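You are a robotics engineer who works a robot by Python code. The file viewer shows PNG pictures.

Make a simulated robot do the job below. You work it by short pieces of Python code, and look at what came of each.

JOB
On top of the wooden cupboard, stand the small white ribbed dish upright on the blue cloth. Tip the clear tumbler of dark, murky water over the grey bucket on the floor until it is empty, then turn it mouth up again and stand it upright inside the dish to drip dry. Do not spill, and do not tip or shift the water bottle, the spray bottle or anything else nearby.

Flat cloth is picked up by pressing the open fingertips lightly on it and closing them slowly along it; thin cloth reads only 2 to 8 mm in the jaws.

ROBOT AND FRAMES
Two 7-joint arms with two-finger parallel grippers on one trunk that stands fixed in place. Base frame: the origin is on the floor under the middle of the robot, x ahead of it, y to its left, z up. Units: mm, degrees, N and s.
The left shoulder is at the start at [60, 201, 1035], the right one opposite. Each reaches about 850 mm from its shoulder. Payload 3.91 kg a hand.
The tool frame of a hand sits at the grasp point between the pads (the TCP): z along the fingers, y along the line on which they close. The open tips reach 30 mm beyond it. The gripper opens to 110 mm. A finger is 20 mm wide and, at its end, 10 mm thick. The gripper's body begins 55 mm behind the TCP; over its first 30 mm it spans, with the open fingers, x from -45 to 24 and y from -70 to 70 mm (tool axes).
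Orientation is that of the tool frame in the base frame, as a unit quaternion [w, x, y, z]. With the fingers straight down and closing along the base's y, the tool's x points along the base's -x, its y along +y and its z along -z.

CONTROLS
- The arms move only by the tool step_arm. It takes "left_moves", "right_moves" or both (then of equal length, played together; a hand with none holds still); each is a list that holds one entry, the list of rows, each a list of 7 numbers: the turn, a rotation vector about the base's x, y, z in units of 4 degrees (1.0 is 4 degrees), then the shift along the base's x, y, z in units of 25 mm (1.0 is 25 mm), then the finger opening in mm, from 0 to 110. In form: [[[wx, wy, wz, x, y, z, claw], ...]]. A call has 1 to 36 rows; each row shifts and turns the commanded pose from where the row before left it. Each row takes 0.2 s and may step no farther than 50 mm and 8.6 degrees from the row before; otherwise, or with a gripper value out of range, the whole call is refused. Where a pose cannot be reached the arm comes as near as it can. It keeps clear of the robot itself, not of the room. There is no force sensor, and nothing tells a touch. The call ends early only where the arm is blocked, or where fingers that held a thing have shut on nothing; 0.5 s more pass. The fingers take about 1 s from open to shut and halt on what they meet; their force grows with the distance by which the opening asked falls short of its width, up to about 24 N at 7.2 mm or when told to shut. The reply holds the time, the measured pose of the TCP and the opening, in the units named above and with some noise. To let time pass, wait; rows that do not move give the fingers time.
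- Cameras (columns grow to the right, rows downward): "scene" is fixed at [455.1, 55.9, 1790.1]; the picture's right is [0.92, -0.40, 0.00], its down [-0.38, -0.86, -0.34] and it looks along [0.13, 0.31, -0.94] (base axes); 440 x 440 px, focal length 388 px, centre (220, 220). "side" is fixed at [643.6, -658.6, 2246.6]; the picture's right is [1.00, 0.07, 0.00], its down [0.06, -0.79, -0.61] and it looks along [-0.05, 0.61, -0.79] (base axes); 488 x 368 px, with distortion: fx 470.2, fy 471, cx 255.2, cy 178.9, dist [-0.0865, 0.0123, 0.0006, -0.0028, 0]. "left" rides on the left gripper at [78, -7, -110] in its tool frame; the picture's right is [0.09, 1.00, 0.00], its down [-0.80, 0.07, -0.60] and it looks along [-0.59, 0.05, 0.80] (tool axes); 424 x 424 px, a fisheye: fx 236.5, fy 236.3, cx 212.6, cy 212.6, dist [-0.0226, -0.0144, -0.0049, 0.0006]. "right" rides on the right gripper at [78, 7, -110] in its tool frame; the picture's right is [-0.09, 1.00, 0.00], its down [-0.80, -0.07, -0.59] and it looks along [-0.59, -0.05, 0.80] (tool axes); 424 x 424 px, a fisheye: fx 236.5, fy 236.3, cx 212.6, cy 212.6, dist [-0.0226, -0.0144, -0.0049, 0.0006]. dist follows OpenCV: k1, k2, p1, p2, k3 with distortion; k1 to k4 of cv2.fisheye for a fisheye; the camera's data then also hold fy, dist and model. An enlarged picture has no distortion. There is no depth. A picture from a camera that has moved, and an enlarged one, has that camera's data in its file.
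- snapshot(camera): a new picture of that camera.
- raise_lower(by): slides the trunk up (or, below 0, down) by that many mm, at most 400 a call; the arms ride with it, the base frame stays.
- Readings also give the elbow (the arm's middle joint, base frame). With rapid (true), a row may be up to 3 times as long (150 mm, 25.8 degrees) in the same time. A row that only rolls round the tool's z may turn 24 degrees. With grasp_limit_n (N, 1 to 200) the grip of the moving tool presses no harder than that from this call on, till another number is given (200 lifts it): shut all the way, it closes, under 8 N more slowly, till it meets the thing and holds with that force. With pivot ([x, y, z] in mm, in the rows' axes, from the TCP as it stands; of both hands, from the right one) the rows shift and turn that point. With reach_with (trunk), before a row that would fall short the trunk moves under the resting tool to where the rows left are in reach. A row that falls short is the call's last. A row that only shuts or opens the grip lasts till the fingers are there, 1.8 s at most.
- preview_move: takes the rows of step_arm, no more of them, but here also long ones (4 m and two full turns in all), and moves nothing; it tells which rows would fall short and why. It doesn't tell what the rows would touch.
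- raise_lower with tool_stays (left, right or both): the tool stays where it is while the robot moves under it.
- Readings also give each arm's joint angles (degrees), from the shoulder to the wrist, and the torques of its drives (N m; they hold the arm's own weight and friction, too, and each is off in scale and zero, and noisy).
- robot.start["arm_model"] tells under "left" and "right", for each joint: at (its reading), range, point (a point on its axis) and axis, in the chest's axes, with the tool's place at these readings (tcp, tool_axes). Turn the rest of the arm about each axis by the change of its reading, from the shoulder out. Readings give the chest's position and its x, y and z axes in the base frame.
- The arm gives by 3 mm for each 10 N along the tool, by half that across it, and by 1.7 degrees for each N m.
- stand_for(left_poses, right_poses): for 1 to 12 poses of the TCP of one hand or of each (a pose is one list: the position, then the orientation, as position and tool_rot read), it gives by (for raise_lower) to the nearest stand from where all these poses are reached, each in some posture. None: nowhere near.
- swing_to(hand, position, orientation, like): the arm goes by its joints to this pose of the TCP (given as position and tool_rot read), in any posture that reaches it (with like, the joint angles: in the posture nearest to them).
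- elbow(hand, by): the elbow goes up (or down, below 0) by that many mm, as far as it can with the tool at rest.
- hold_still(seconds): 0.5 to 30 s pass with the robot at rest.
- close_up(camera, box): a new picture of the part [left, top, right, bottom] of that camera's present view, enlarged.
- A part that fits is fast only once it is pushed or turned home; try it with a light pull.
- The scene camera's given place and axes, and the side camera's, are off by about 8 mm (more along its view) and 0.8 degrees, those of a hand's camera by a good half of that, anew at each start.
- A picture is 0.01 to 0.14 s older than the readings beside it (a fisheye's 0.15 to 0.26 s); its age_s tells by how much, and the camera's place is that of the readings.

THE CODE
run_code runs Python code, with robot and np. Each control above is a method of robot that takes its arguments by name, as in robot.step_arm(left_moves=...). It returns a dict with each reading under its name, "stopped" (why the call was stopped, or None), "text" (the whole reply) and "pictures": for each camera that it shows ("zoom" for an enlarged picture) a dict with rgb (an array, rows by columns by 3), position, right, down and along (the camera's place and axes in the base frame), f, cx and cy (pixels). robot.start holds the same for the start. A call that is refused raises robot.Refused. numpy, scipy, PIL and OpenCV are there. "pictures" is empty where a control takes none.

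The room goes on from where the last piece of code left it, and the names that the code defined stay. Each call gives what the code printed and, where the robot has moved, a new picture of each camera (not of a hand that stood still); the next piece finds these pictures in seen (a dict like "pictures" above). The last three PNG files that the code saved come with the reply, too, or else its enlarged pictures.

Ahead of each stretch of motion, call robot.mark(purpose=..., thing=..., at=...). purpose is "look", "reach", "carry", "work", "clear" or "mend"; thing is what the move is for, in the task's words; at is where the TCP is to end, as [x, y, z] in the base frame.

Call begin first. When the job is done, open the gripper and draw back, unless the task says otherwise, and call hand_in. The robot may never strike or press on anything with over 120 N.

Request:
begin()

```text
The code runs in /workdir/runs/start0.
t: 0.0
left_position: [417.3, 454.1, 1132.8]
left_tool_rot: [-0.002, 0.0, 1.0, -0.001]
left_width: 110.3
left_joint angles: [19.4, 12.0, -1.2, 70.3, -18.5, 90.3, -21.9]
left_joint torques: [-4.14, -11.79, 1.13, -6.27, 0.03, 0.11, -0.05]
left_elbow: [126.5, 335.0, 1339.0]
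right_position: [376.7, 29.1, 1175.4]
right_tool_rot: [-0.001, 0.001, 1.0, -0.001]
right_width: 110.0
right_joint angles: [-41.3, 26.7, 8.2, 73.9, -16.7, 95.0, 49.9]
right_joint torques: [-3.71, -9.06, 2.05, -5.48, -0.03, 0.01, -0.01]
right_elbow: [174.0, -209.1, 1352.0]
trunk travel left (down, up): [-479.0, 111.0]
chest position: [1.7, 1.2, 1034.9]
chest axes: [[1.0, -0.0004, -0.0015], [0.0004, 1.0, -0.001], [0.0015, 0.001, 1.0]]
at 0 s; pictures: scene, right, left, side
```

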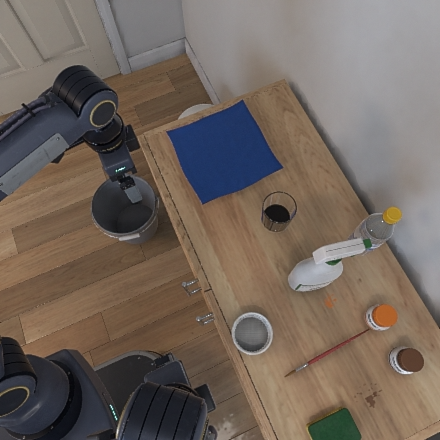

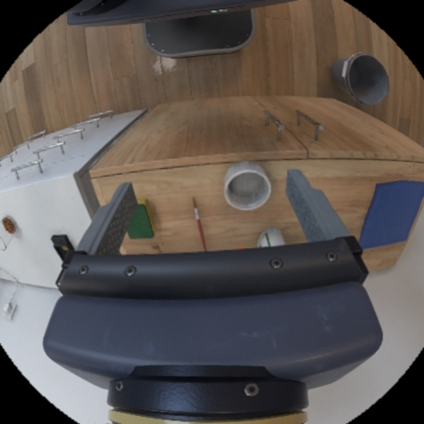

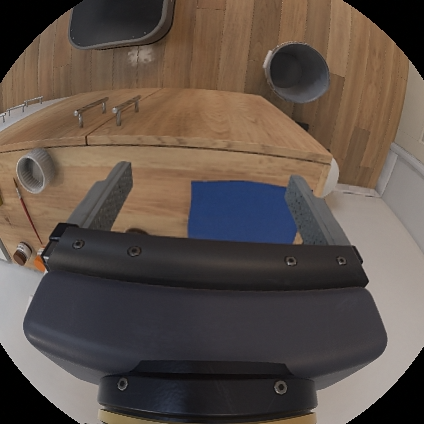

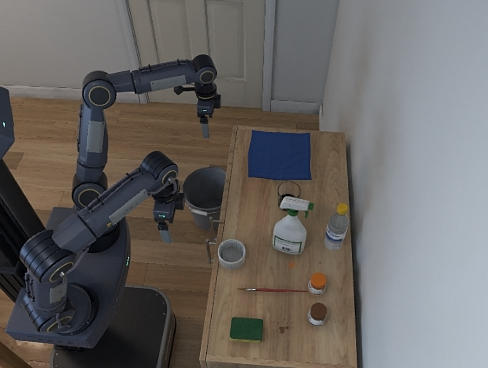

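```python
from PIL import Image
import json
s=robot.start
print(s.keys())
for k,v in s['pictures'].items():
    print(k,{a:b for a,b in v.items() if a!='rgb'})
print(s['arm_model'])
Z={}
Z['sc_t']=robot.close_up(camera='scene',box=[240,172,320,252])['pictures']['zoom']
Z['sc_d']=robot.close_up(camera='scene',box=[212,292,292,372])['pictures']['zoom']
Z['sd_t']=robot.close_up(camera='side',box=[250,165,330,245])['pictures']['zoom']
for k,v in Z.items():
    print(k,v['rgb'].shape,{a:b for a,b in v.items() if a!='rgb'})
```

```text
dict_keys(['stopped', 'text', 't', 'left_position', 'left_tool_rot', 'left_width', 'left_joint angles', 'left_joint torques', 'left_elbow', 'right_position', 'right_tool_rot', 'right_width', 'right_joint angles', 'right_joint torques', 'right_elbow', 'trunk travel left (down, up)', 'chest position', 'chest axes', 'pictures', 'arm_model'])
scene {'position': array([ 455.1,   55.9, 1790.1]), 'right': array([ 0.9165, -0.4001,  0.    ]), 'down': array([-0.3767, -0.8631, -0.3364]), 'along': array([ 0.1346,  0.3083, -0.9417]), 'f': 388.2, 'cx': 220.0, 'cy': 220.0, 'age_s': 0.022}
right {'position': array([ 298.2,   33.2, 1284.8]), 'right': array([ 0.0896,  0.996 , -0.001 ]), 'down': array([ 0.8019, -0.0716,  0.5931]), 'along': array([ 0.5906, -0.0539, -0.8051]), 'f': 236.5, 'cx': 212.6, 'cy': 212.6, 'fy': 236.3, 'dist': array([-0.0226, -0.0144, -0.0049,  0.0006]), 'model': 'fisheye', 'age_s': 0.181}
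left {'position': array([ 339.9,  447.1, 1242.3]), 'right': array([-0.0882,  0.9961, -0.0017]), 'down': array([0.8019, 0.072 , 0.5932]), 'along': array([ 0.591 ,  0.0509, -0.8051]), 'f': 236.5, 'cx': 212.6, 'cy': 212.6, 'fy': 236.3, 'dist': array([-0.0226, -0.0144, -0.0049,  0.0006]), 'model': 'fisheye', 'age_s': 0.207}
side {'position': array([ 643.6, -658.6, 2246.6]), 'right': array([0.9972, 0.0747, 0.    ]), 'down': array([ 0.059 , -0.7885, -0.6121]), 'along': array([-0.0457,  0.6104, -0.7907]), 'f': 470.2, 'cx': 255.2, 'cy': 178.9, 'fy': 471.0, 'dist': array([-0.0865,  0.0123,  0.0006, -0.0028,  0.    ]), 'model': 'radial', 'age_s': 0.04}
{'left': {'at': [19.43, 12.05, -1.19, 70.3, -18.46, 90.3, -21.91], 'range': [[-129.0, 129.0], [-84.0, 118.0], [-147.0, 147.0], [2.0, 152.0], [-164.0, 164.0], [-115.0, 115.0], [-172.0, 172.0]], 'point': [[58.7, 145.3, -150.7], [58.4, 200.4, 0.5], [78.2, 240.9, 91.3], [124.5, 335.4, 303.2], [217.1, 372.7, 304.0], [414.0, 451.7, 305.6], [414.2, 451.8, 235.6]], 'axis': [[-0.0014, 0.342, 0.9397], [-0.3323, 0.8862, -0.323], [-0.1955, -0.3997, -0.8956], [-0.3514, 0.8811, -0.3165], [-0.9279, -0.3727, -0.0076], [-0.3728, 0.9279, 0.0002], [-0.0021, -0.001, 1.0]], 'slides': [False, False, False, False, False, False, False], 'tcp': [414.4, 452.0, 100.6], 'tool_axes': [[-1.0, 0.0004, -0.0021], [0.0004, 1.0, 0.001], [0.0021, 0.001, -1.0]]}, 'right': {'at': [-41.29, 26.69, 8.16, 73.91, -16.69, 94.97, 49.92], 'range': [[-129.0, 129.0], [-84.0, 118.0], [-147.0, 147.0], [2.0, 152.0], [-164.0, 164.0], [-115.0, 115.0], [-172.0, 172.0]], 'point': [[58.7, -147.1, -151.0], [58.4, -202.5, 0.1], [92.5, -205.4, 95.6], [172.0, -212.2, 318.3], [236.1, -136.2, 327.2], [372.3, 25.4, 346.0], [372.4, 25.5, 276.0]], 'axis': [[0.0014, 0.3439, -0.939], [-0.6603, 0.7056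, 0.2574], [0.336, -0.029, 0.9414], [-0.749, 0.5979, 0.2857], [0.6419, 0.7616, 0.0888], [-0.7647, 0.6445, -0.0004], [0.0017, 0.0014, -1.0]], 'slides': [False, False, False, False, False, False, False], 'tcp': [372.6, 25.7, 141.0], 'tool_axes': [[-1.0, 0.0007, -0.0017], [0.0007, 1.0, 0.0014], [0.0017, 0.0014, -1.0]]}}
sc_t (440, 440, 3) {'position': array([ 455.1,   55.9, 1790.1]), 'right': array([ 0.9165, -0.4001,  0.    ]), 'down': array([-0.3767, -0.8631, -0.3364]), 'along': array([ 0.1346,  0.3083, -0.9417]), 'f': 2135.1, 'cx': -110.0, 'cy': 264.0, 'age_s': 0.022}
sc_d (440, 440, 3) {'position': array([ 455.1,   55.9, 1790.1]), 'right': array([ 0.9165, -0.4001,  0.    ]), 'down': array([-0.3767, -0.8631, -0.3364]), 'along': array([ 0.1346,  0.3083, -0.9417]), 'f': 2135.1, 'cx': 44.0, 'cy': -396.0, 'age_s': 0.022}
sd_t (372, 488, 3) {'position': array([ 643.6, -658.6, 2246.6]), 'right': array([0.9972, 0.0747, 0.    ]), 'down': array([ 0.059 , -0.7885, -0.6121]), 'along': array([-0.0457,  0.6104, -0.7907]), 'f': 2184.3, 'cx': 81.4, 'cy': 64.6, 'age_s': 0.04}
at 0 s; pictures: 002_zoom.png, 003_zoom.png, 004_zoom.png
```

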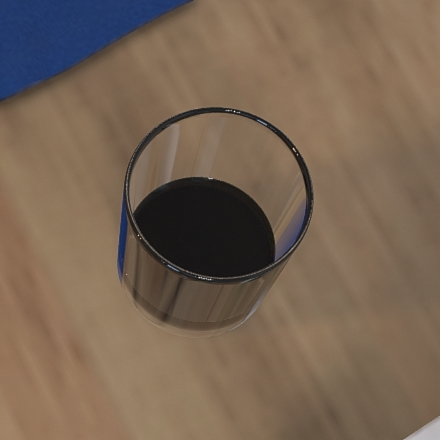

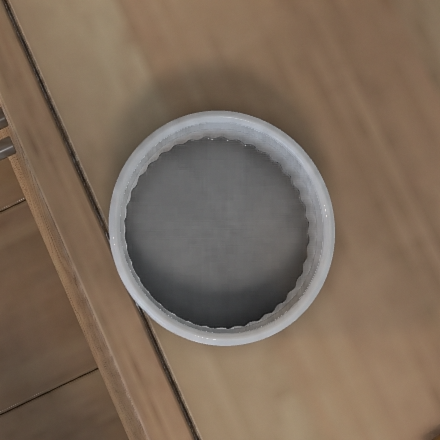

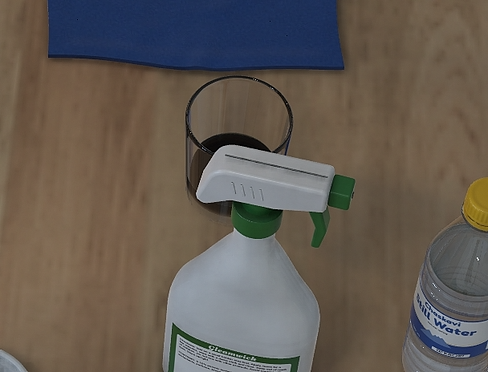

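```python
Z['sd_d']=robot.close_up(camera='side',box=[192,224,272,284])['pictures']['zoom']
Z['r_d']=robot.close_up(camera='right',box=[207,145,287,225])['pictures']['zoom']
Z['l_d']=robot.close_up(camera='left',box=[0,130,80,210])['pictures']['zoom']
for k in ['sd_d','r_d','l_d']:
    v=Z[k]
    print(k,v['rgb'].shape,{a:b for a,b in v.items() if a!='rgb'})
```

```text
sd_d (372, 488, 3) {'position': array([ 643.6, -658.6, 2246.6]), 'right': array([0.9972, 0.0747, 0.    ]), 'down': array([ 0.059 , -0.7885, -0.6121]), 'along': array([-0.0457,  0.6104, -0.7907]), 'f': 2852.9, 'cx': 384.9, 'cy': -270.4, 'age_s': 0.04}
r_d (424, 424, 3) {'position': array([ 298.2,   33.2, 1284.8]), 'right': array([ 0.0896,  0.996 , -0.001 ]), 'down': array([ 0.8019, -0.0716,  0.5931]), 'along': array([ 0.5906, -0.0539, -0.8051]), 'f': 1174.4, 'cx': 28.6, 'cy': 359.8, 'age_s': 0.181}
l_d (424, 424, 3) {'position': array([ 339.9,  447.1, 1242.3]), 'right': array([-0.0882,  0.9961, -0.0017]), 'down': array([0.8019, 0.072 , 0.5932]), 'along': array([ 0.591 ,  0.0509, -0.8051]), 'f': 505.4, 'cx': 744.6, 'cy': 359.8, 'age_s': 0.207}
at 0 s; pictures: 005_zoom.png, 006_zoom.png, 007_zoom.png
```

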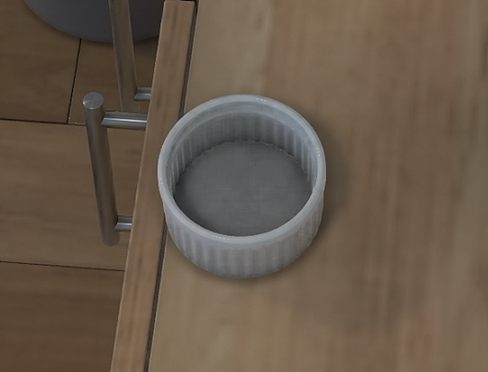

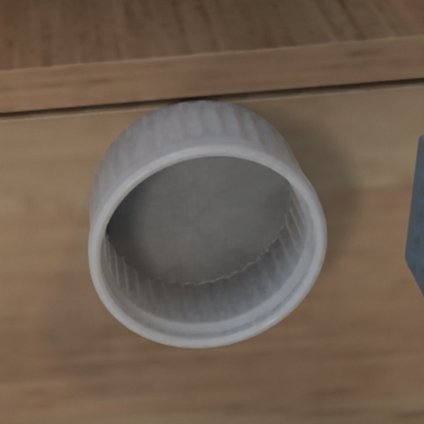

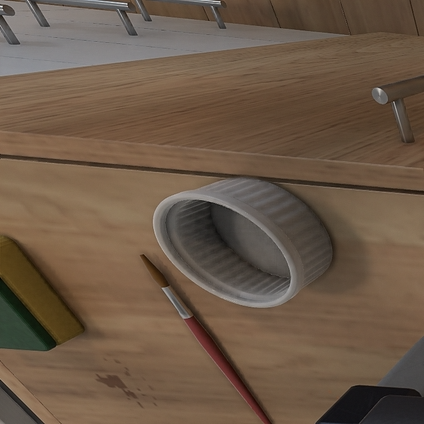

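```python
Z['sc_b']=robot.close_up(camera='scene',box=[75,160,175,260])['pictures']['zoom']
Z['sd_b']=robot.close_up(camera='side',box=[155,155,255,235])['pictures']['zoom']
Z['l_b']=robot.close_up(camera='left',box=[247,22,347,122])['pictures']['zoom']
for k in ['sc_b','sd_b','l_b']:
    v=Z[k]
    print(k,v['rgb'].shape,{a:b for a,b in v.items() if a!='rgb'})
```

```text
sc_b (440, 440, 3) {'position': array([ 455.1,   55.9, 1790.1]), 'right': array([ 0.9165, -0.4001,  0.    ]), 'down': array([-0.3767, -0.8631, -0.3364]), 'along': array([ 0.1346,  0.3083, -0.9417]), 'f': 1708.1, 'cx': 638.0, 'cy': 264.0, 'age_s': 0.022}
sd_b (372, 488, 3) {'position': array([ 643.6, -658.6, 2246.6]), 'right': array([0.9972, 0.0747, 0.    ]), 'down': array([ 0.059 , -0.7885, -0.6121]), 'along': array([-0.0457,  0.6104, -0.7907]), 'f': 2184.3, 'cx': 477.8, 'cy': 111.1, 'age_s': 0.04}
l_b (424, 424, 3) {'position': array([ 339.9,  447.1, 1242.3]), 'right': array([-0.0882,  0.9961, -0.0017]), 'down': array([0.8019, 0.072 , 0.5932]), 'along': array([ 0.591 ,  0.0509, -0.8051]), 'f': 439.1, 'cx': -34.8, 'cy': 603.1, 'age_s': 0.207}
at 0 s; pictures: 008_zoom.png, 009_zoom.png, 010_zoom.png
```

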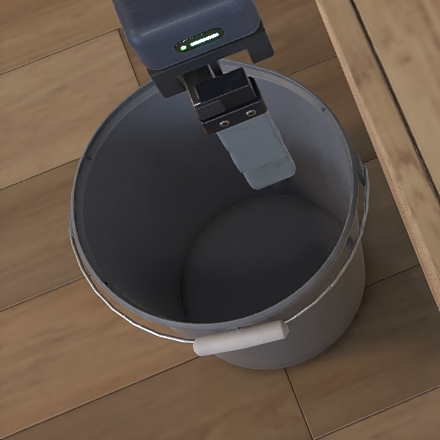

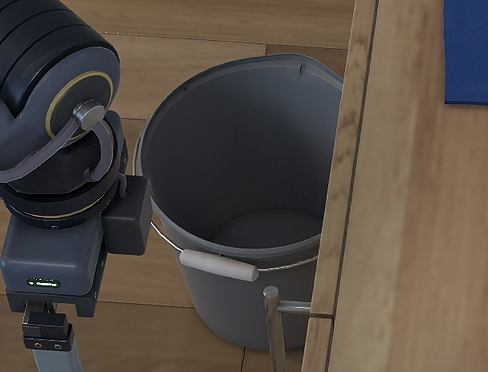

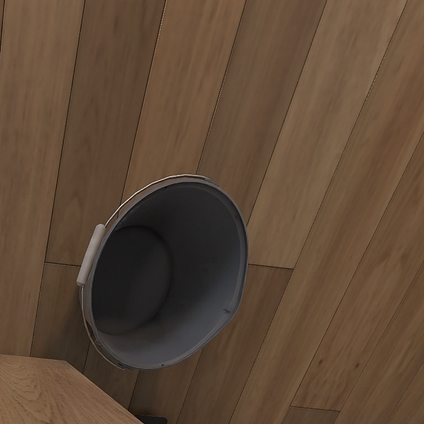

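```python
Z['sc_c']=robot.close_up(camera='scene',box=[130,65,300,235])['pictures']['zoom']
Z['sd_c']=robot.close_up(camera='side',box=[205,110,365,230])['pictures']['zoom']
Z['sc_s']=robot.close_up(camera='scene',box=[255,170,415,330])['pictures']['zoom']
for k in ['sc_c','sd_c','sc_s']:
    v=Z[k]
    print(k,v['rgb'].shape,{a:b for a,b in v.items() if a!='rgb'})
```

```text
sc_c (440, 440, 3) {'position': array([ 455.1,   55.9, 1790.1]), 'right': array([ 0.9165, -0.4001,  0.    ]), 'down': array([-0.3767, -0.8631, -0.3364]), 'along': array([ 0.1346,  0.3083, -0.9417]), 'f': 1004.8, 'cx': 232.9, 'cy': 401.2, 'age_s': 0.022}
sd_c (372, 488, 3) {'position': array([ 643.6, -658.6, 2246.6]), 'right': array([0.9972, 0.0747, 0.    ]), 'down': array([ 0.059 , -0.7885, -0.6121]), 'along': array([-0.0457,  0.6104, -0.7907]), 'f': 1424.1, 'cx': 152.3, 'cy': 213.4, 'age_s': 0.04}
sc_s (440, 440, 3) {'position': array([ 455.1,   55.9, 1790.1]), 'right': array([ 0.9165, -0.4001,  0.    ]), 'down': array([-0.3767, -0.8631, -0.3364]), 'along': array([ 0.1346,  0.3083, -0.9417]), 'f': 1067.6, 'cx': -96.2, 'cy': 137.5, 'age_s': 0.022}
at 0 s; pictures: 011_zoom.png, 012_zoom.png, 013_zoom.png
```

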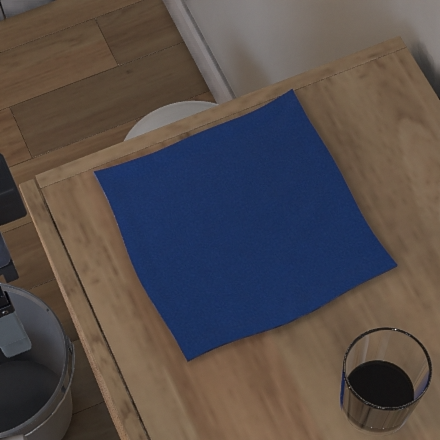

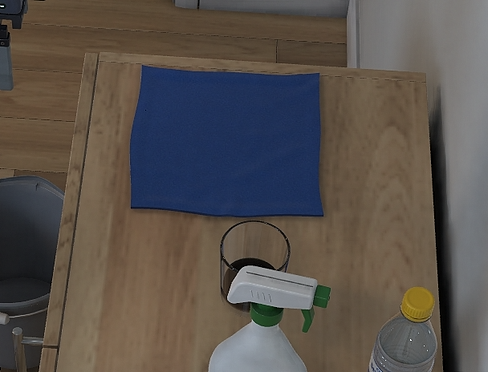

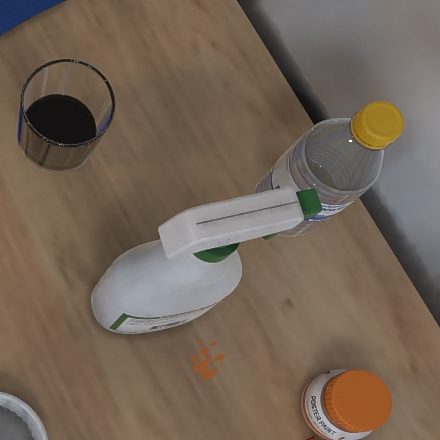

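```python
import cv2
from scipy.spatial.transform import Rotation as Ro
from scipy.optimize import least_squares
np.set_printoptions(precision=1,suppress=True)
def Rc(p): return np.array([p['right'],p['down'],p['along']]).T
def ray(p,u,v):
    K=np.array([[p['f'],0,p['cx']],[0,p.get('fy',p['f']),p['cy']],[0,0,1.]])
    pt=np.array([[[u,v]]],float)
    m=p.get('model')
    if m=='fisheye': x,y=cv2.fisheye.undistortPoints(pt,K,np.array(p['dist'],float))[0,0]
    elif m=='radial': x,y=cv2.undistortPoints(pt,K,np.array(p['dist'],float))[0,0]
    else: x,y=(u-p['cx'])/p['f'],(v-p['cy'])/p['f']
    d=Rc(p)@np.array([x,y,1.]); return np.array(p['position'],float),d/np.linalg.norm(d)
def proj(p,X):
    X=np.atleast_2d(np.array(X,float))
    c=(X-p['position'])@Rc(p)
    K=np.array([[p['f'],0,p['cx']],[0,p.get('fy',p['f']),p['cy']],[0,0,1.]])
    m=p.get('model')
    if m=='fisheye': return cv2.fisheye.projectPoints(c[None],np.zeros(3),np.zeros(3),K,np.array(p['dist'],float))[0][0]
    if m=='radial': return cv2.projectPoints(c,np.zeros(3),np.zeros(3),K,np.array(p['dist'],float))[0][:,0]
    return np.c_[p['cx']+p['f']*c[:,0]/c[:,2],p['cy']+p['f']*c[:,1]/c[:,2]]
def tri(*obs):
    A=np.zeros((3,3));b=np.zeros(3);rs=[]
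    for p,u,v in obs:
        o,d=ray(p,u,v);M=np.eye(3)-np.outer(d,d);A+=M;b+=M@o;rs.append((o,M))
    X=np.linalg.solve(A,b)
    return X,np.array([np.linalg.norm(M@(X-o)) for o,M in rs])
def onz(p,u,v,z):
    o,d=ray(p,u,v);return o+d*(z-o[2])/d[2]
P0=s['pictures']
print('cloth corners')
for a,b in [((94,171),(141,65)),((293,89),(320,73)),((398,266),(323,215)),((188,361),(131,208))]:
    print(tri((Z['sc_c'],*a),(Z['sd_c'],*b)))
print('cloth near corner w/ left',tri((Z['sc_c'],188,361),(Z['sd_c'],131,208),(P0['left'],191.5,181),(P0['right'],376,184)))
print('cupboard corner',tri((Z['sc_c'],20,183),(Z['sd_c'],85,53)),tri((Z['sc_c'],402,37),(Z['sd_c'],426,73)))
print('dish rim c',tri((Z['sc_d'],221.5,228),(Z['sd_d'],242,170),(Z['r_d'],207.5,246),(Z['l_d'],227,248)))
print('dish rim c hand',tri((Z['r_d'],207.5,246),(Z['l_d'],227,248)),tri((Z['sc_d'],221.5,228),(Z['sd_d'],242,170)))
print('tumbler rim c',tri((Z['sc_t'],219.5,194),(Z['sd_t'],239,122)))
print('bucket rim',tri((Z['sc_b'],216,196),(Z['sd_b'],245,153),(Z['l_b'],165,272)))
print('spray nozzle',tri((Z['sc_s'],311,203),(Z['sd_c'],322,295)))
print('spray back',tri((Z['sc_s'],162,243),(Z['sd_c'],228,297)))
print('bottle cap',tri((Z['sc_s'],380,122),(Z['sd_c'],418,299)))
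```

```text
cloth corners
(array([541.9, 614.1, 918.8]), array([10., 10.]))
(array([770.5, 629.3, 907.8]), array([9.4, 9.4]))
(array([778. , 403.4, 900.9]), array([11.6, 11.6]))
(array([549.3, 396.5, 897.6]), array([11.6, 11.6]))
cloth near corner w/ left (array([552.7, 419.1, 860.2]), array([11.4, 16.1,  7.1,  6.6]))
cupboard corner (array([468.5, 633.8, 914.4]), array([10.8, 10.8])) (array([907.5, 645.7, 902.6]), array([9.7, 9.7]))
dish rim c (array([527.7,  78.9, 900.9]), array([13.9, 15.6,  4.2,  5.9]))
dish rim c hand (array([530.7,  80.3, 896.5]), array([3.8, 3.8])) (array([526.5,  70.3, 925.6]), array([13., 13.]))
tumbler rim c (array([697.1, 289.7, 973.6]), array([12.2, 12.2]))
bucket rim (array([302.2, 775.8, 293. ]), array([29.5, 26.2, 11.8]))
spray nozzle (array([ 755.1,  119. , 1141.1]), array([11.4, 11.4]))
spray back (array([ 669.2,  138.8, 1099.1]), array([12.9, 12.9]))
bottle cap (array([ 852.8,  155.3, 1092.9]), array([11., 11.]))
at 0 s; pictures: none, as the robot has not moved
```

```python
def zoom(name,cam,box):
    Z[name]=robot.close_up(camera=cam,box=box)['pictures']['zoom']; return Z[name]
def show(p,fn,marks=None,sc=2,grid=True,lines=None):
    im=cv2.resize(np.ascontiguousarray(p['rgb']).astype(np.uint8),None,fx=sc,fy=sc,interpolation=cv2.INTER_CUBIC)
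    h,w=p['rgb'].shape[:2]
    if grid:
        for u in range(0,w,50):
            cv2.line(im,(u*sc,0),(u*sc,8),(255,255,0),1);cv2.putText(im,str(u),(u*sc+2,18),0,0.4,(255,255,0),1)
        for v in range(0,h,50):
            cv2.line(im,(0,v*sc),(8,v*sc),(255,255,0),1);cv2.putText(im,str(v),(10,v*sc+4),0,0.4,(255,255,0),1)
    if marks is not None:
        for u,v in marks:
            if abs(u)<1e4 and abs(v)<1e4: cv2.circle(im,(int(round(u*sc)),int(round(v*sc))),2,(255,0,0),-1)
    if lines is not None:
        for L in lines:
            cv2.polylines(im,[np.round(np.array(L)*sc*8).astype(np.int32)],False,(0,255,0),1,cv2.LINE_AA,3)
    if fn: Image.fromarray(im).save(fn)
    return im
zoom('sd_lf','side',[170,85,250,145]);zoom('sd_rf','side',[125,190,205,250]);zoom('sc_h','scene',[165,260,245,340])
show(Z['sd_lf'],'a.png',proj(Z['sd_lf'],[[417.3+dx,454.1+dy,1102.8] for dx in(-10,10) for dy in (-65,-55,55,65)]))
show(Z['sd_rf'],'b.png',proj(Z['sd_rf'],[[376.7+dx,29.1+dy,1145.4] for dx in(-10,10) for dy in (-65,-55,55,65)]))
show(Z['sc_b'],'c.png',proj(Z['sc_b'],[[417.3+dx,454.1+dy,1102.8] for dx in(-10,10) for dy in (-65,-55,55,65)]));
```

```text
at 0 s; pictures: a.png, b.png, c.png
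```

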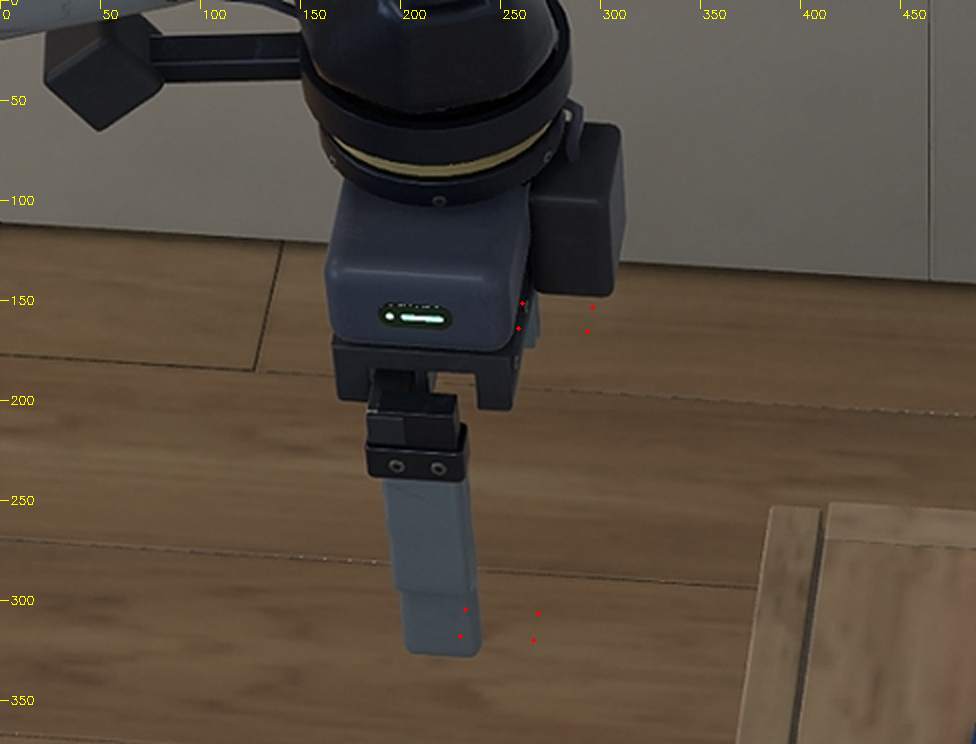

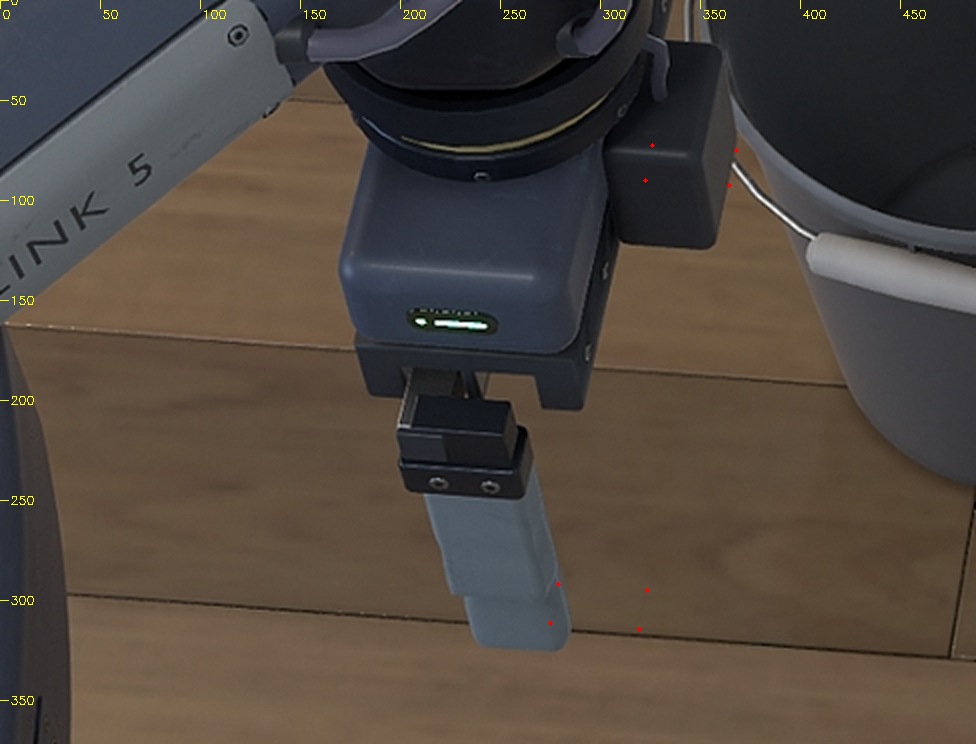

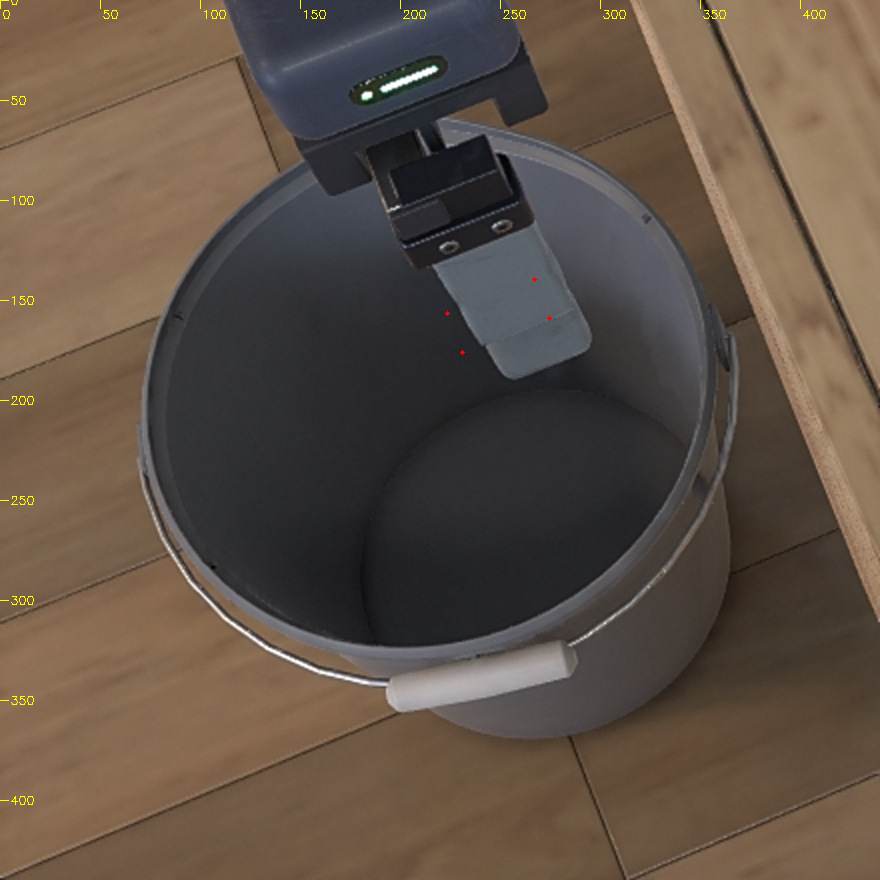

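```python
zoom('l_c','left',[180,120,340,280]);zoom('l_h','left',[65,75,155,165]);zoom('r_h','right',[250,85,340,175])
show(Z['l_c'],'a.png');show(Z['l_h'],'b.png');show(Z['r_h'],'c.png');
```

```text
at 0 s; pictures: a.png, b.png, c.png
```

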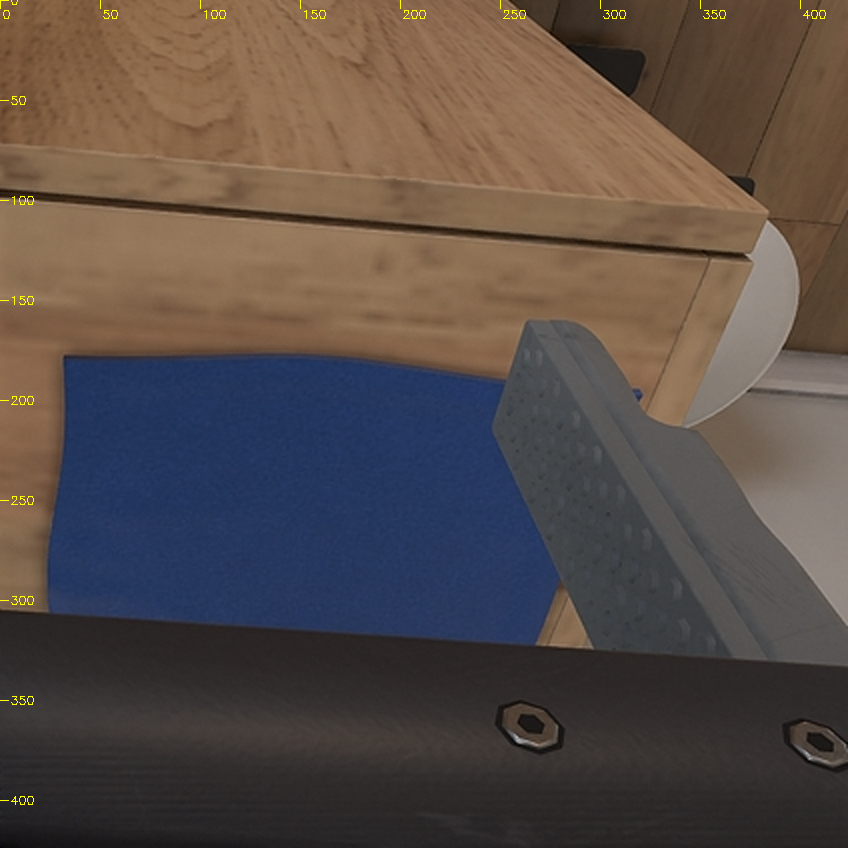

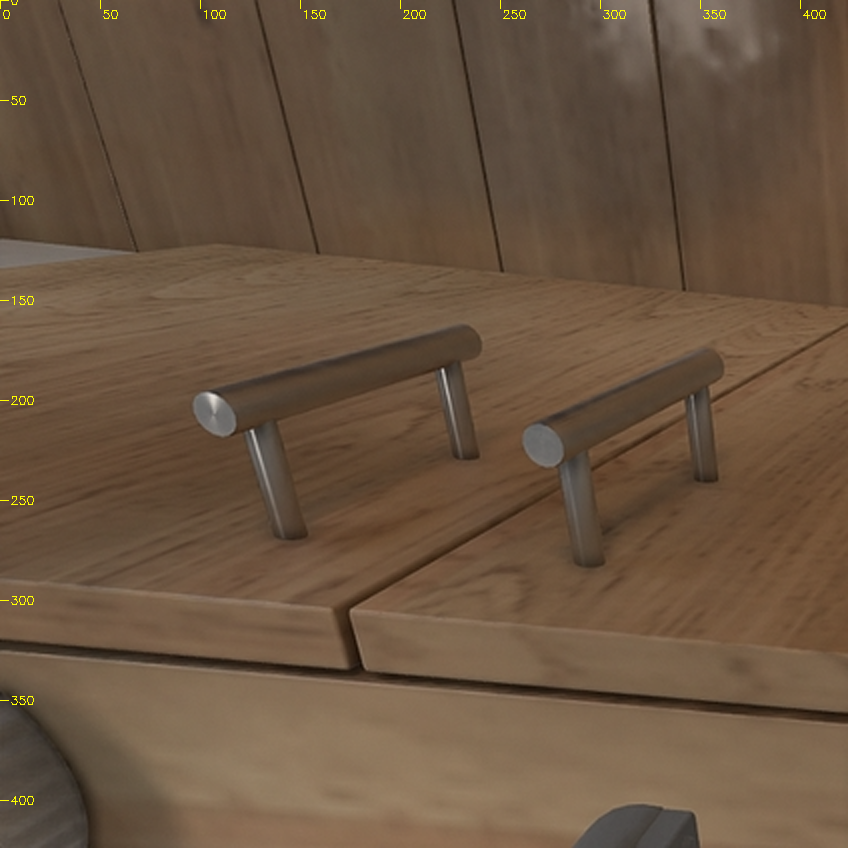

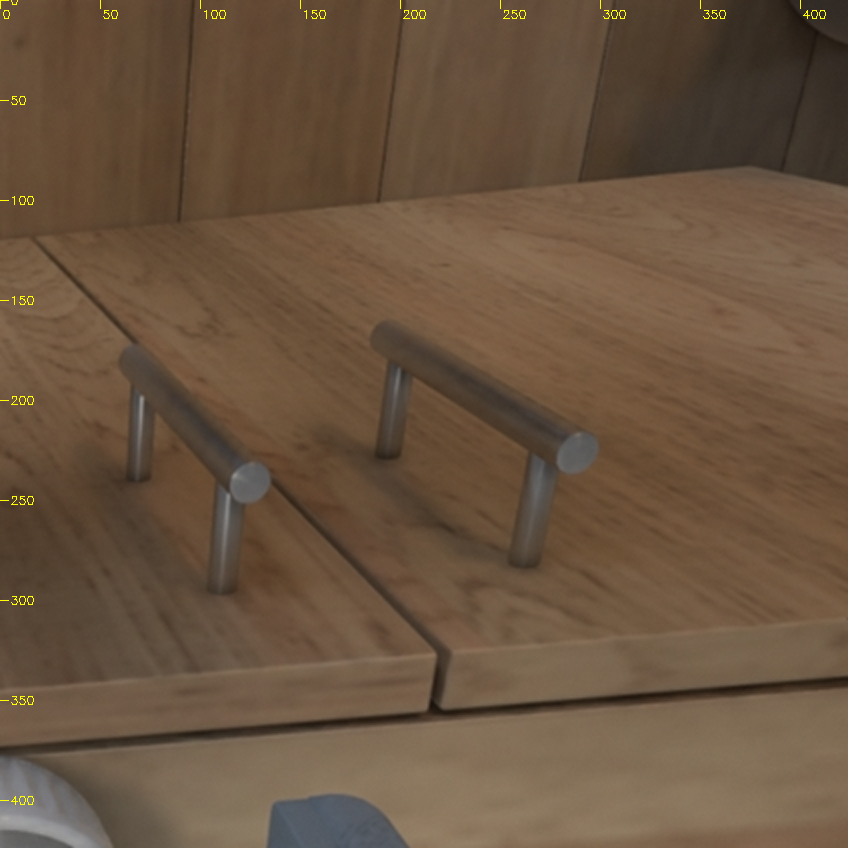

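```python
zoom('r_s','right',[85,150,215,280]);zoom('sd_s','side',[190,270,320,368]);
show(Z['sc_h'],'a.png');show(Z['r_s'],'b.png');show(Z['sd_s'],'c.png');
```

```text
at 0 s; pictures: a.png, b.png, c.png
```

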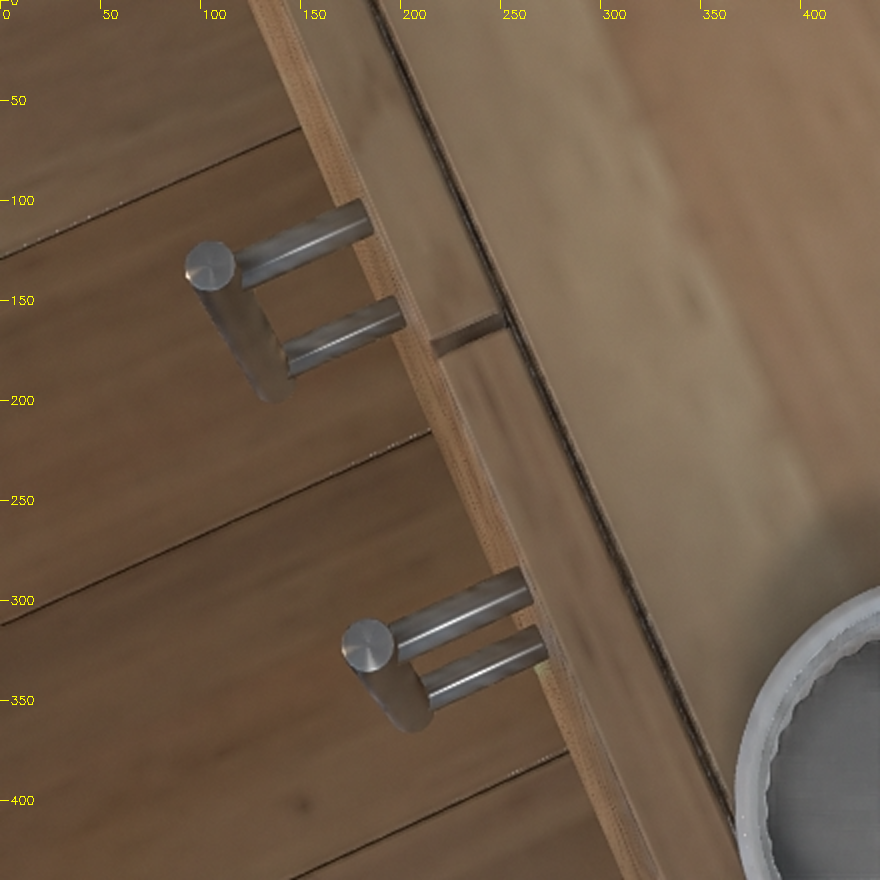

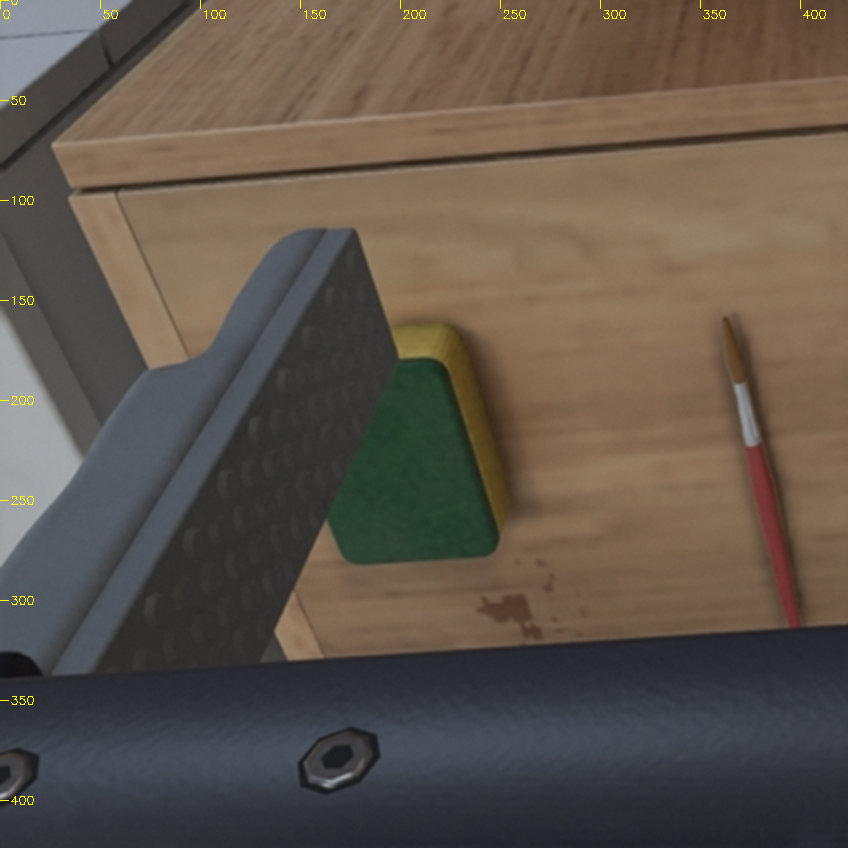

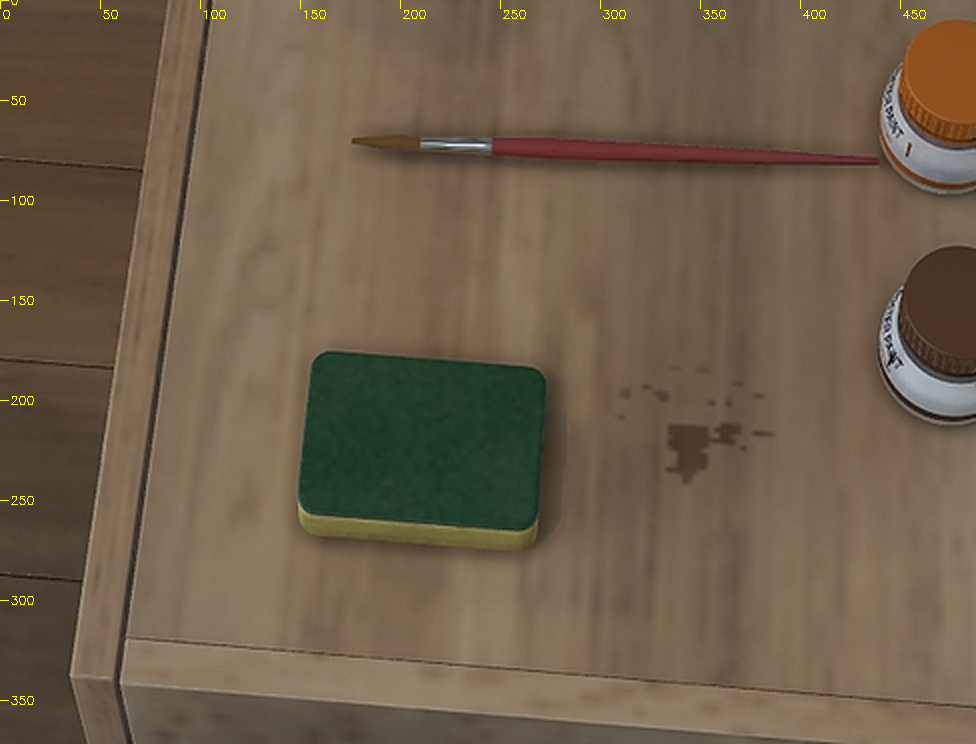

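```python
zoom('sc_sp','scene',[270,330,380,440]);
show(Z['sc_sp'],'a.png');show(Z['sc_c'],'b.png');show(Z['sd_c'],'c.png');
```

```text
at 0 s; pictures: a.png, b.png, c.png
```

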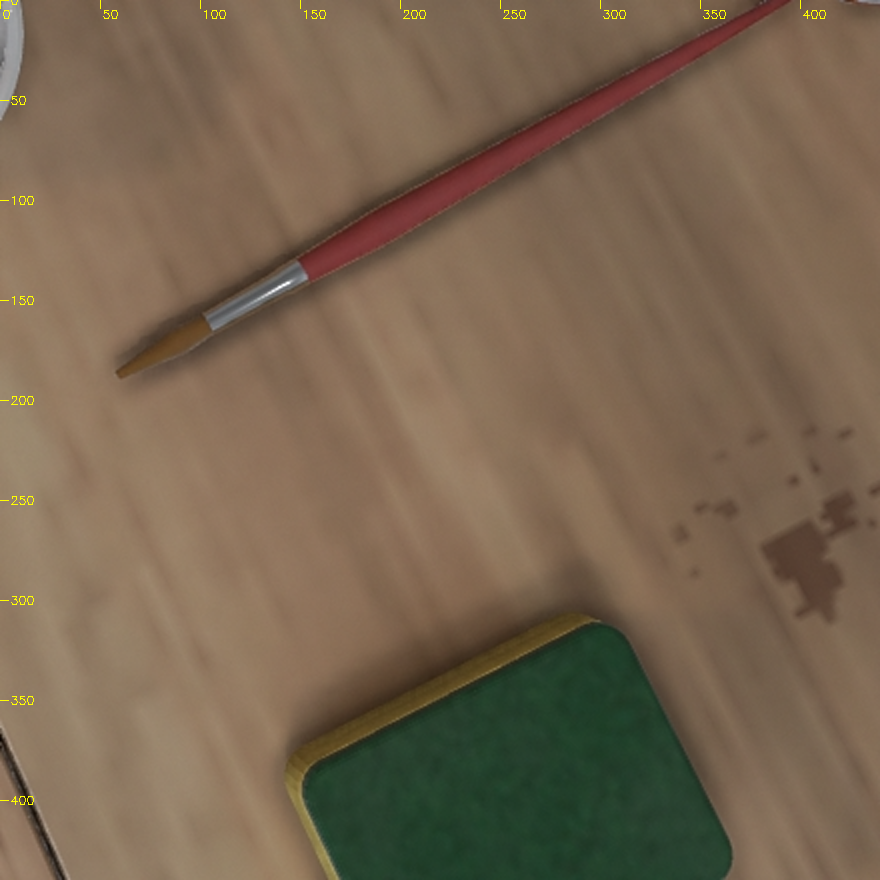

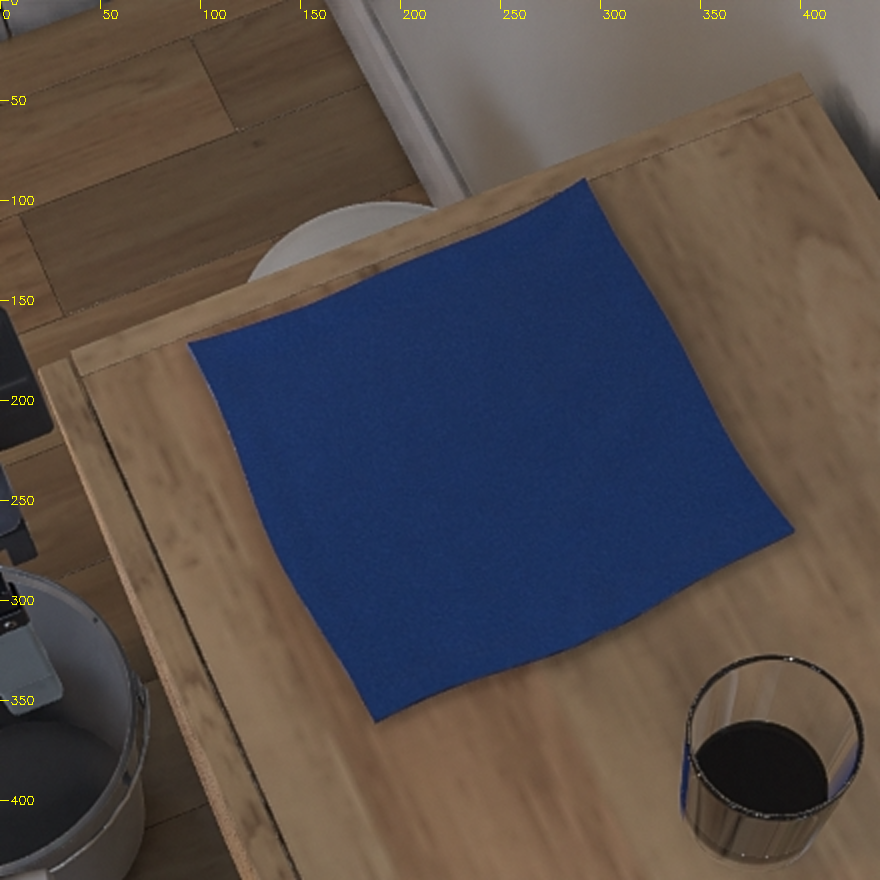

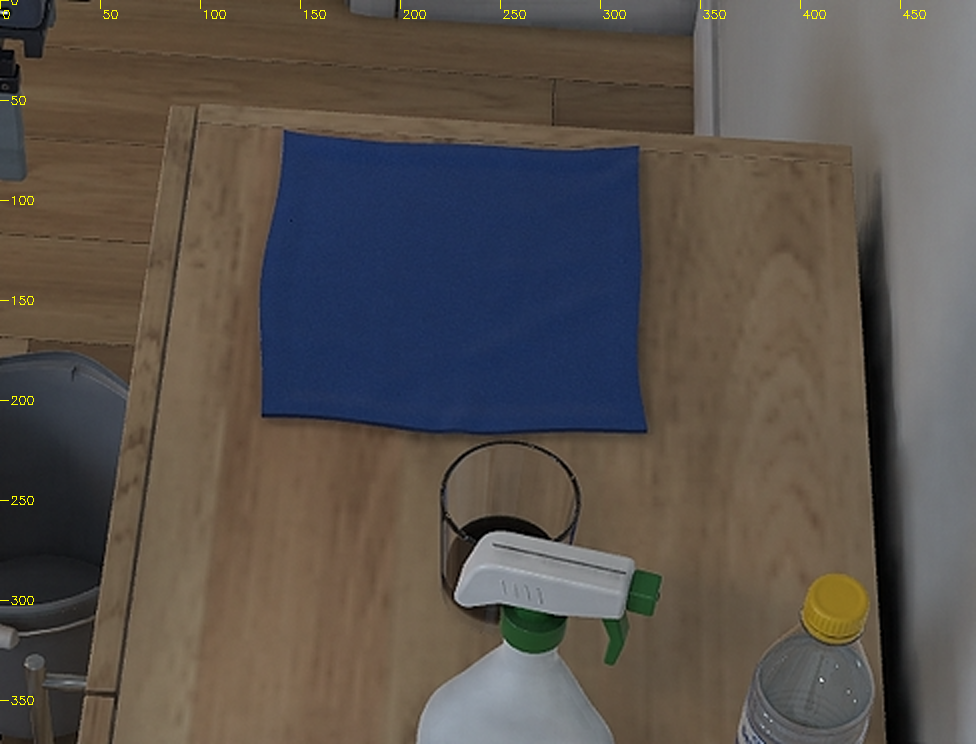

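```python
def qR(q): return Ro.from_quat([q[1],q[2],q[3],q[0]])
def camof(n):
    return {'sc':'scene','sd':'side','l':'left','r':'right'}[n.split('_')[0]]
Z['l_0']=P0['left'];Z['r_0']=P0['right'];Z['sc_0']=P0['scene'];Z['sd_0']=P0['side']
CAMS=['scene','side','left','right']
corr={c:np.zeros(6) for c in CAMS}
def fixp(p,c):
    q=dict(p);R=Rc(p);q['position']=np.array(p['position'])+R@c[3:];R2=R@Ro.from_rotvec(np.radians(c[:3])).as_matrix()
    q['right'],q['down'],q['along']=R2.T;return q
def C(n): return fixp(Z[n],corr[camof(n)])
OBS={
'cl1':[('sc_c',94,171.5),('sd_c',142,65),('l_c',321,195)],
'cl2':[('sc_c',292.5,89),('sd_c',319.5,73)],
'cl3':[('sc_c',397.5,265),('sd_c',324,215)],
'cl4':[('sc_c',187.5,361),('sd_c',131,207),('l_c',32,178)],
'doorfar':[('sc_c',19.5,185),('sd_c',85.5,53),('l_c',384,105.5),('sd_lf',385,253)],
'bodyfar':[('sc_c',35.5,176),('sd_c',99,52),('l_c',376,130.5),('sd_lf',414.5,251.5)],
'backfar':[('sc_c',401,36),('sd_c',426,73)],
'h1':[('sc_h',105,133),('l_h',271.5,222.5),('r_h',288.5,226.5),('sd_b',270.5,291)],
'h2':[('sc_h',184,322.5),('l_h',107.5,206.5),('r_h',125,241),('sd_d',93,100)],
'gap':[('sc_h',218,174.5),('l_h',171,303),('r_h',221.5,325.5),('sd_b',310,314)],
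'btip':[('sc_sp',58,187.5),('r_s',363,158.5),('sd_s',176,70.5),('l_d',141.5,255)],
'ferr':[('sc_sp',151.5,135),('r_s',377,222),('sd_s',246,73),('l_d',188,317)],
'stain':[('sc_sp',381,273),('r_s',263,297),('sd_s',334,212.5)],
'doornear':[('r_s',26,72),('sd_s',35.5,338)],
'bodynear':[('r_s',34.5,98),('sd_s',61,341)],
}
def toolpt(r,h,p): return np.array(r[h+'_position'])+qR(r[h+'_tool_rot']).apply(p)
KN=[('sd_lf',220,328,toolpt(s,'left',[0,-62,29]),1.5),('sd_rf',260,325,toolpt(s,'right',[0,-62,29]),1.5),('sc_b',276,180,toolpt(s,'left',[0,-62,29]),1.5),
('r_s',177.5,114,toolpt(s,'right',[10,-55,30]),1.5),('r_s',199,179,toolpt(s,'right',[-10,-55,30]),1.5),('r_h',136,401,toolpt(s,'right',[10,55,30]),1.5),
('l_c',264,160.5,toolpt(s,'left',[10,55,30]),1.5),('l_c',246,215,toolpt(s,'left',[-10,55,30]),1.5),('l_h',347,406,toolpt(s,'left',[10,-55,30]),1.5)]
LEVEL=[['bodyfar','backfar','stain','bodynear'],['doorfar','gap','doornear'],['h1','h2'],['cl1','cl2','cl3','cl4']]
def BA():
    names=list(OBS)
    x0=np.r_[np.concatenate([corr[c] for c in CAMS]),np.concatenate([tri(*[(C(n),u,v) for n,u,v in OBS[k]])[0] for k in names])]
    def perp(p,u,v,X):
        o,d=ray(p,u,v);w=X-o;return w-d*(w@d)
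    def f(x):
        cc={c:x[6*i:6*i+6] for i,c in enumerate(CAMS)}
        X={k:x[24+3*i:27+3*i] for i,k in enumerate(names)}
        cache={}
        def G(n):
            if n not in cache: cache[n]=fixp(Z[n],cc[camof(n)])
            return cache[n]
        r=[]
        for k in names:
            for n,u,v in OBS[k]: r+=list(perp(G(n),u,v,X[k])/0.8)
        for n,u,v,Xk,sg in KN: r+=list(perp(G(n),u,v,Xk)/sg)
        for L in LEVEL:
            z=np.array([X[k][2] for k in L]);r+=list((z-z.mean())/0.7)
        for c in CAMS:
            k=1 if c in('scene','side') else .55
            r+=list(cc[c]/(k*np.array([.8,.8,.8,8,8,12])))
        return np.array(r)
    o=least_squares(f,x0)
    cov=np.linalg.inv(o.jac.T@o.jac);sd=np.sqrt(np.diag(cov))
    for i,c in enumerate(CAMS): corr[c]=o.x[6*i:6*i+6];print(c,np.round(corr[c],2).tolist())
    X={k:o.x[24+3*i:27+3*i] for i,k in enumerate(names)}
    for i,k in enumerate(names): print(k,X[k],'sd',sd[24+3*i:27+3*i],'res',np.array([np.linalg.norm(perp(C(n),u,v,X[k])) for n,u,v in OBS[k]]))
    print([round(np.linalg.norm(perp(C(n),u,v,Xk)),1) for n,u,v,Xk,sg in KN],o.cost)
    return X
XB=BA()
```

```text
scene [0.1, -0.57, 0.66, -4.58, -4.84, 5.03]
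side [-0.01, 0.56, -0.55, 0.93, -8.93, 6.04]
left [-0.17, 0.02, -0.02, 1.41, 1.86, -2.82]
right [0.19, 0.5, 0.12, 3.99, -0.86, -5.96]
cl1 [548.  669.5 864. ] sd [1.7 2.2 2.3] res [0.1 0.4 0.5]
cl2 [785.  676.8 864. ] sd [2.4 2.7 2.4] res [0.1 0.1]
cl3 [791.4 437.2 864. ] sd [2.2 2.  2.4] res [0.3 0.3]
cl4 [553.6 428.3 864.1] sd [1.4 1.3 2.2] res [0.2 0.7 0.5]
doorfar [470.  691.2 858.2] sd [1.6 2.4 2.3] res [0.2 0.2 0.4 0.2]
bodyfar [489.2 692.7 860.3] sd [1.7 2.5 2.4] res [0.3 1.  0.3 0.5]
backfar [927.6 693.1 860.2] sd [3.  3.3 2.5] res [0.1 0.2]
h1 [431.7 268.2 815.2] sd [1.3 1.1 2.3] res [0.2 0.3 0.  0.3]
h2 [431.8 175.6 814.9] sd [1.4 1.2 2.3] res [0.1 0.3 0.1 0.1]
gap [470.1 222.2 858.3] sd [1.3 1.1 2.1] res [0.5 0.6 0.6 0.7]
btip [557.2 -22.4 867.3] sd [1.7 1.5 2.4] res [0.4 0.3 0.2 0.5]
ferr [616.9 -19.4 866.9] sd [1.9 1.5 2.5] res [0.4 0.8 0.5 0.3]
stain [ 697.3 -131.7  860.3] sd [2.4 1.9 2.5] res [0.6 0.4 0.4]
doornear [ 470.4 -248.5  858.2] sd [2.  2.3 2.2] res [0.1 0.1]
bodynear [ 490.1 -249.8  860.1] sd [2.  2.3 2.4] res [0.5 0.5]
[np.float64(1.2), np.float64(0.7), np.float64(0.9), np.float64(0.4), np.float64(0.4), np.float64(0.6), np.float64(0.7), np.float64(0.8), np.float64(0.7)] 11.242052738652195
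at 0 s; pictures: none, as the robot has not moved
```

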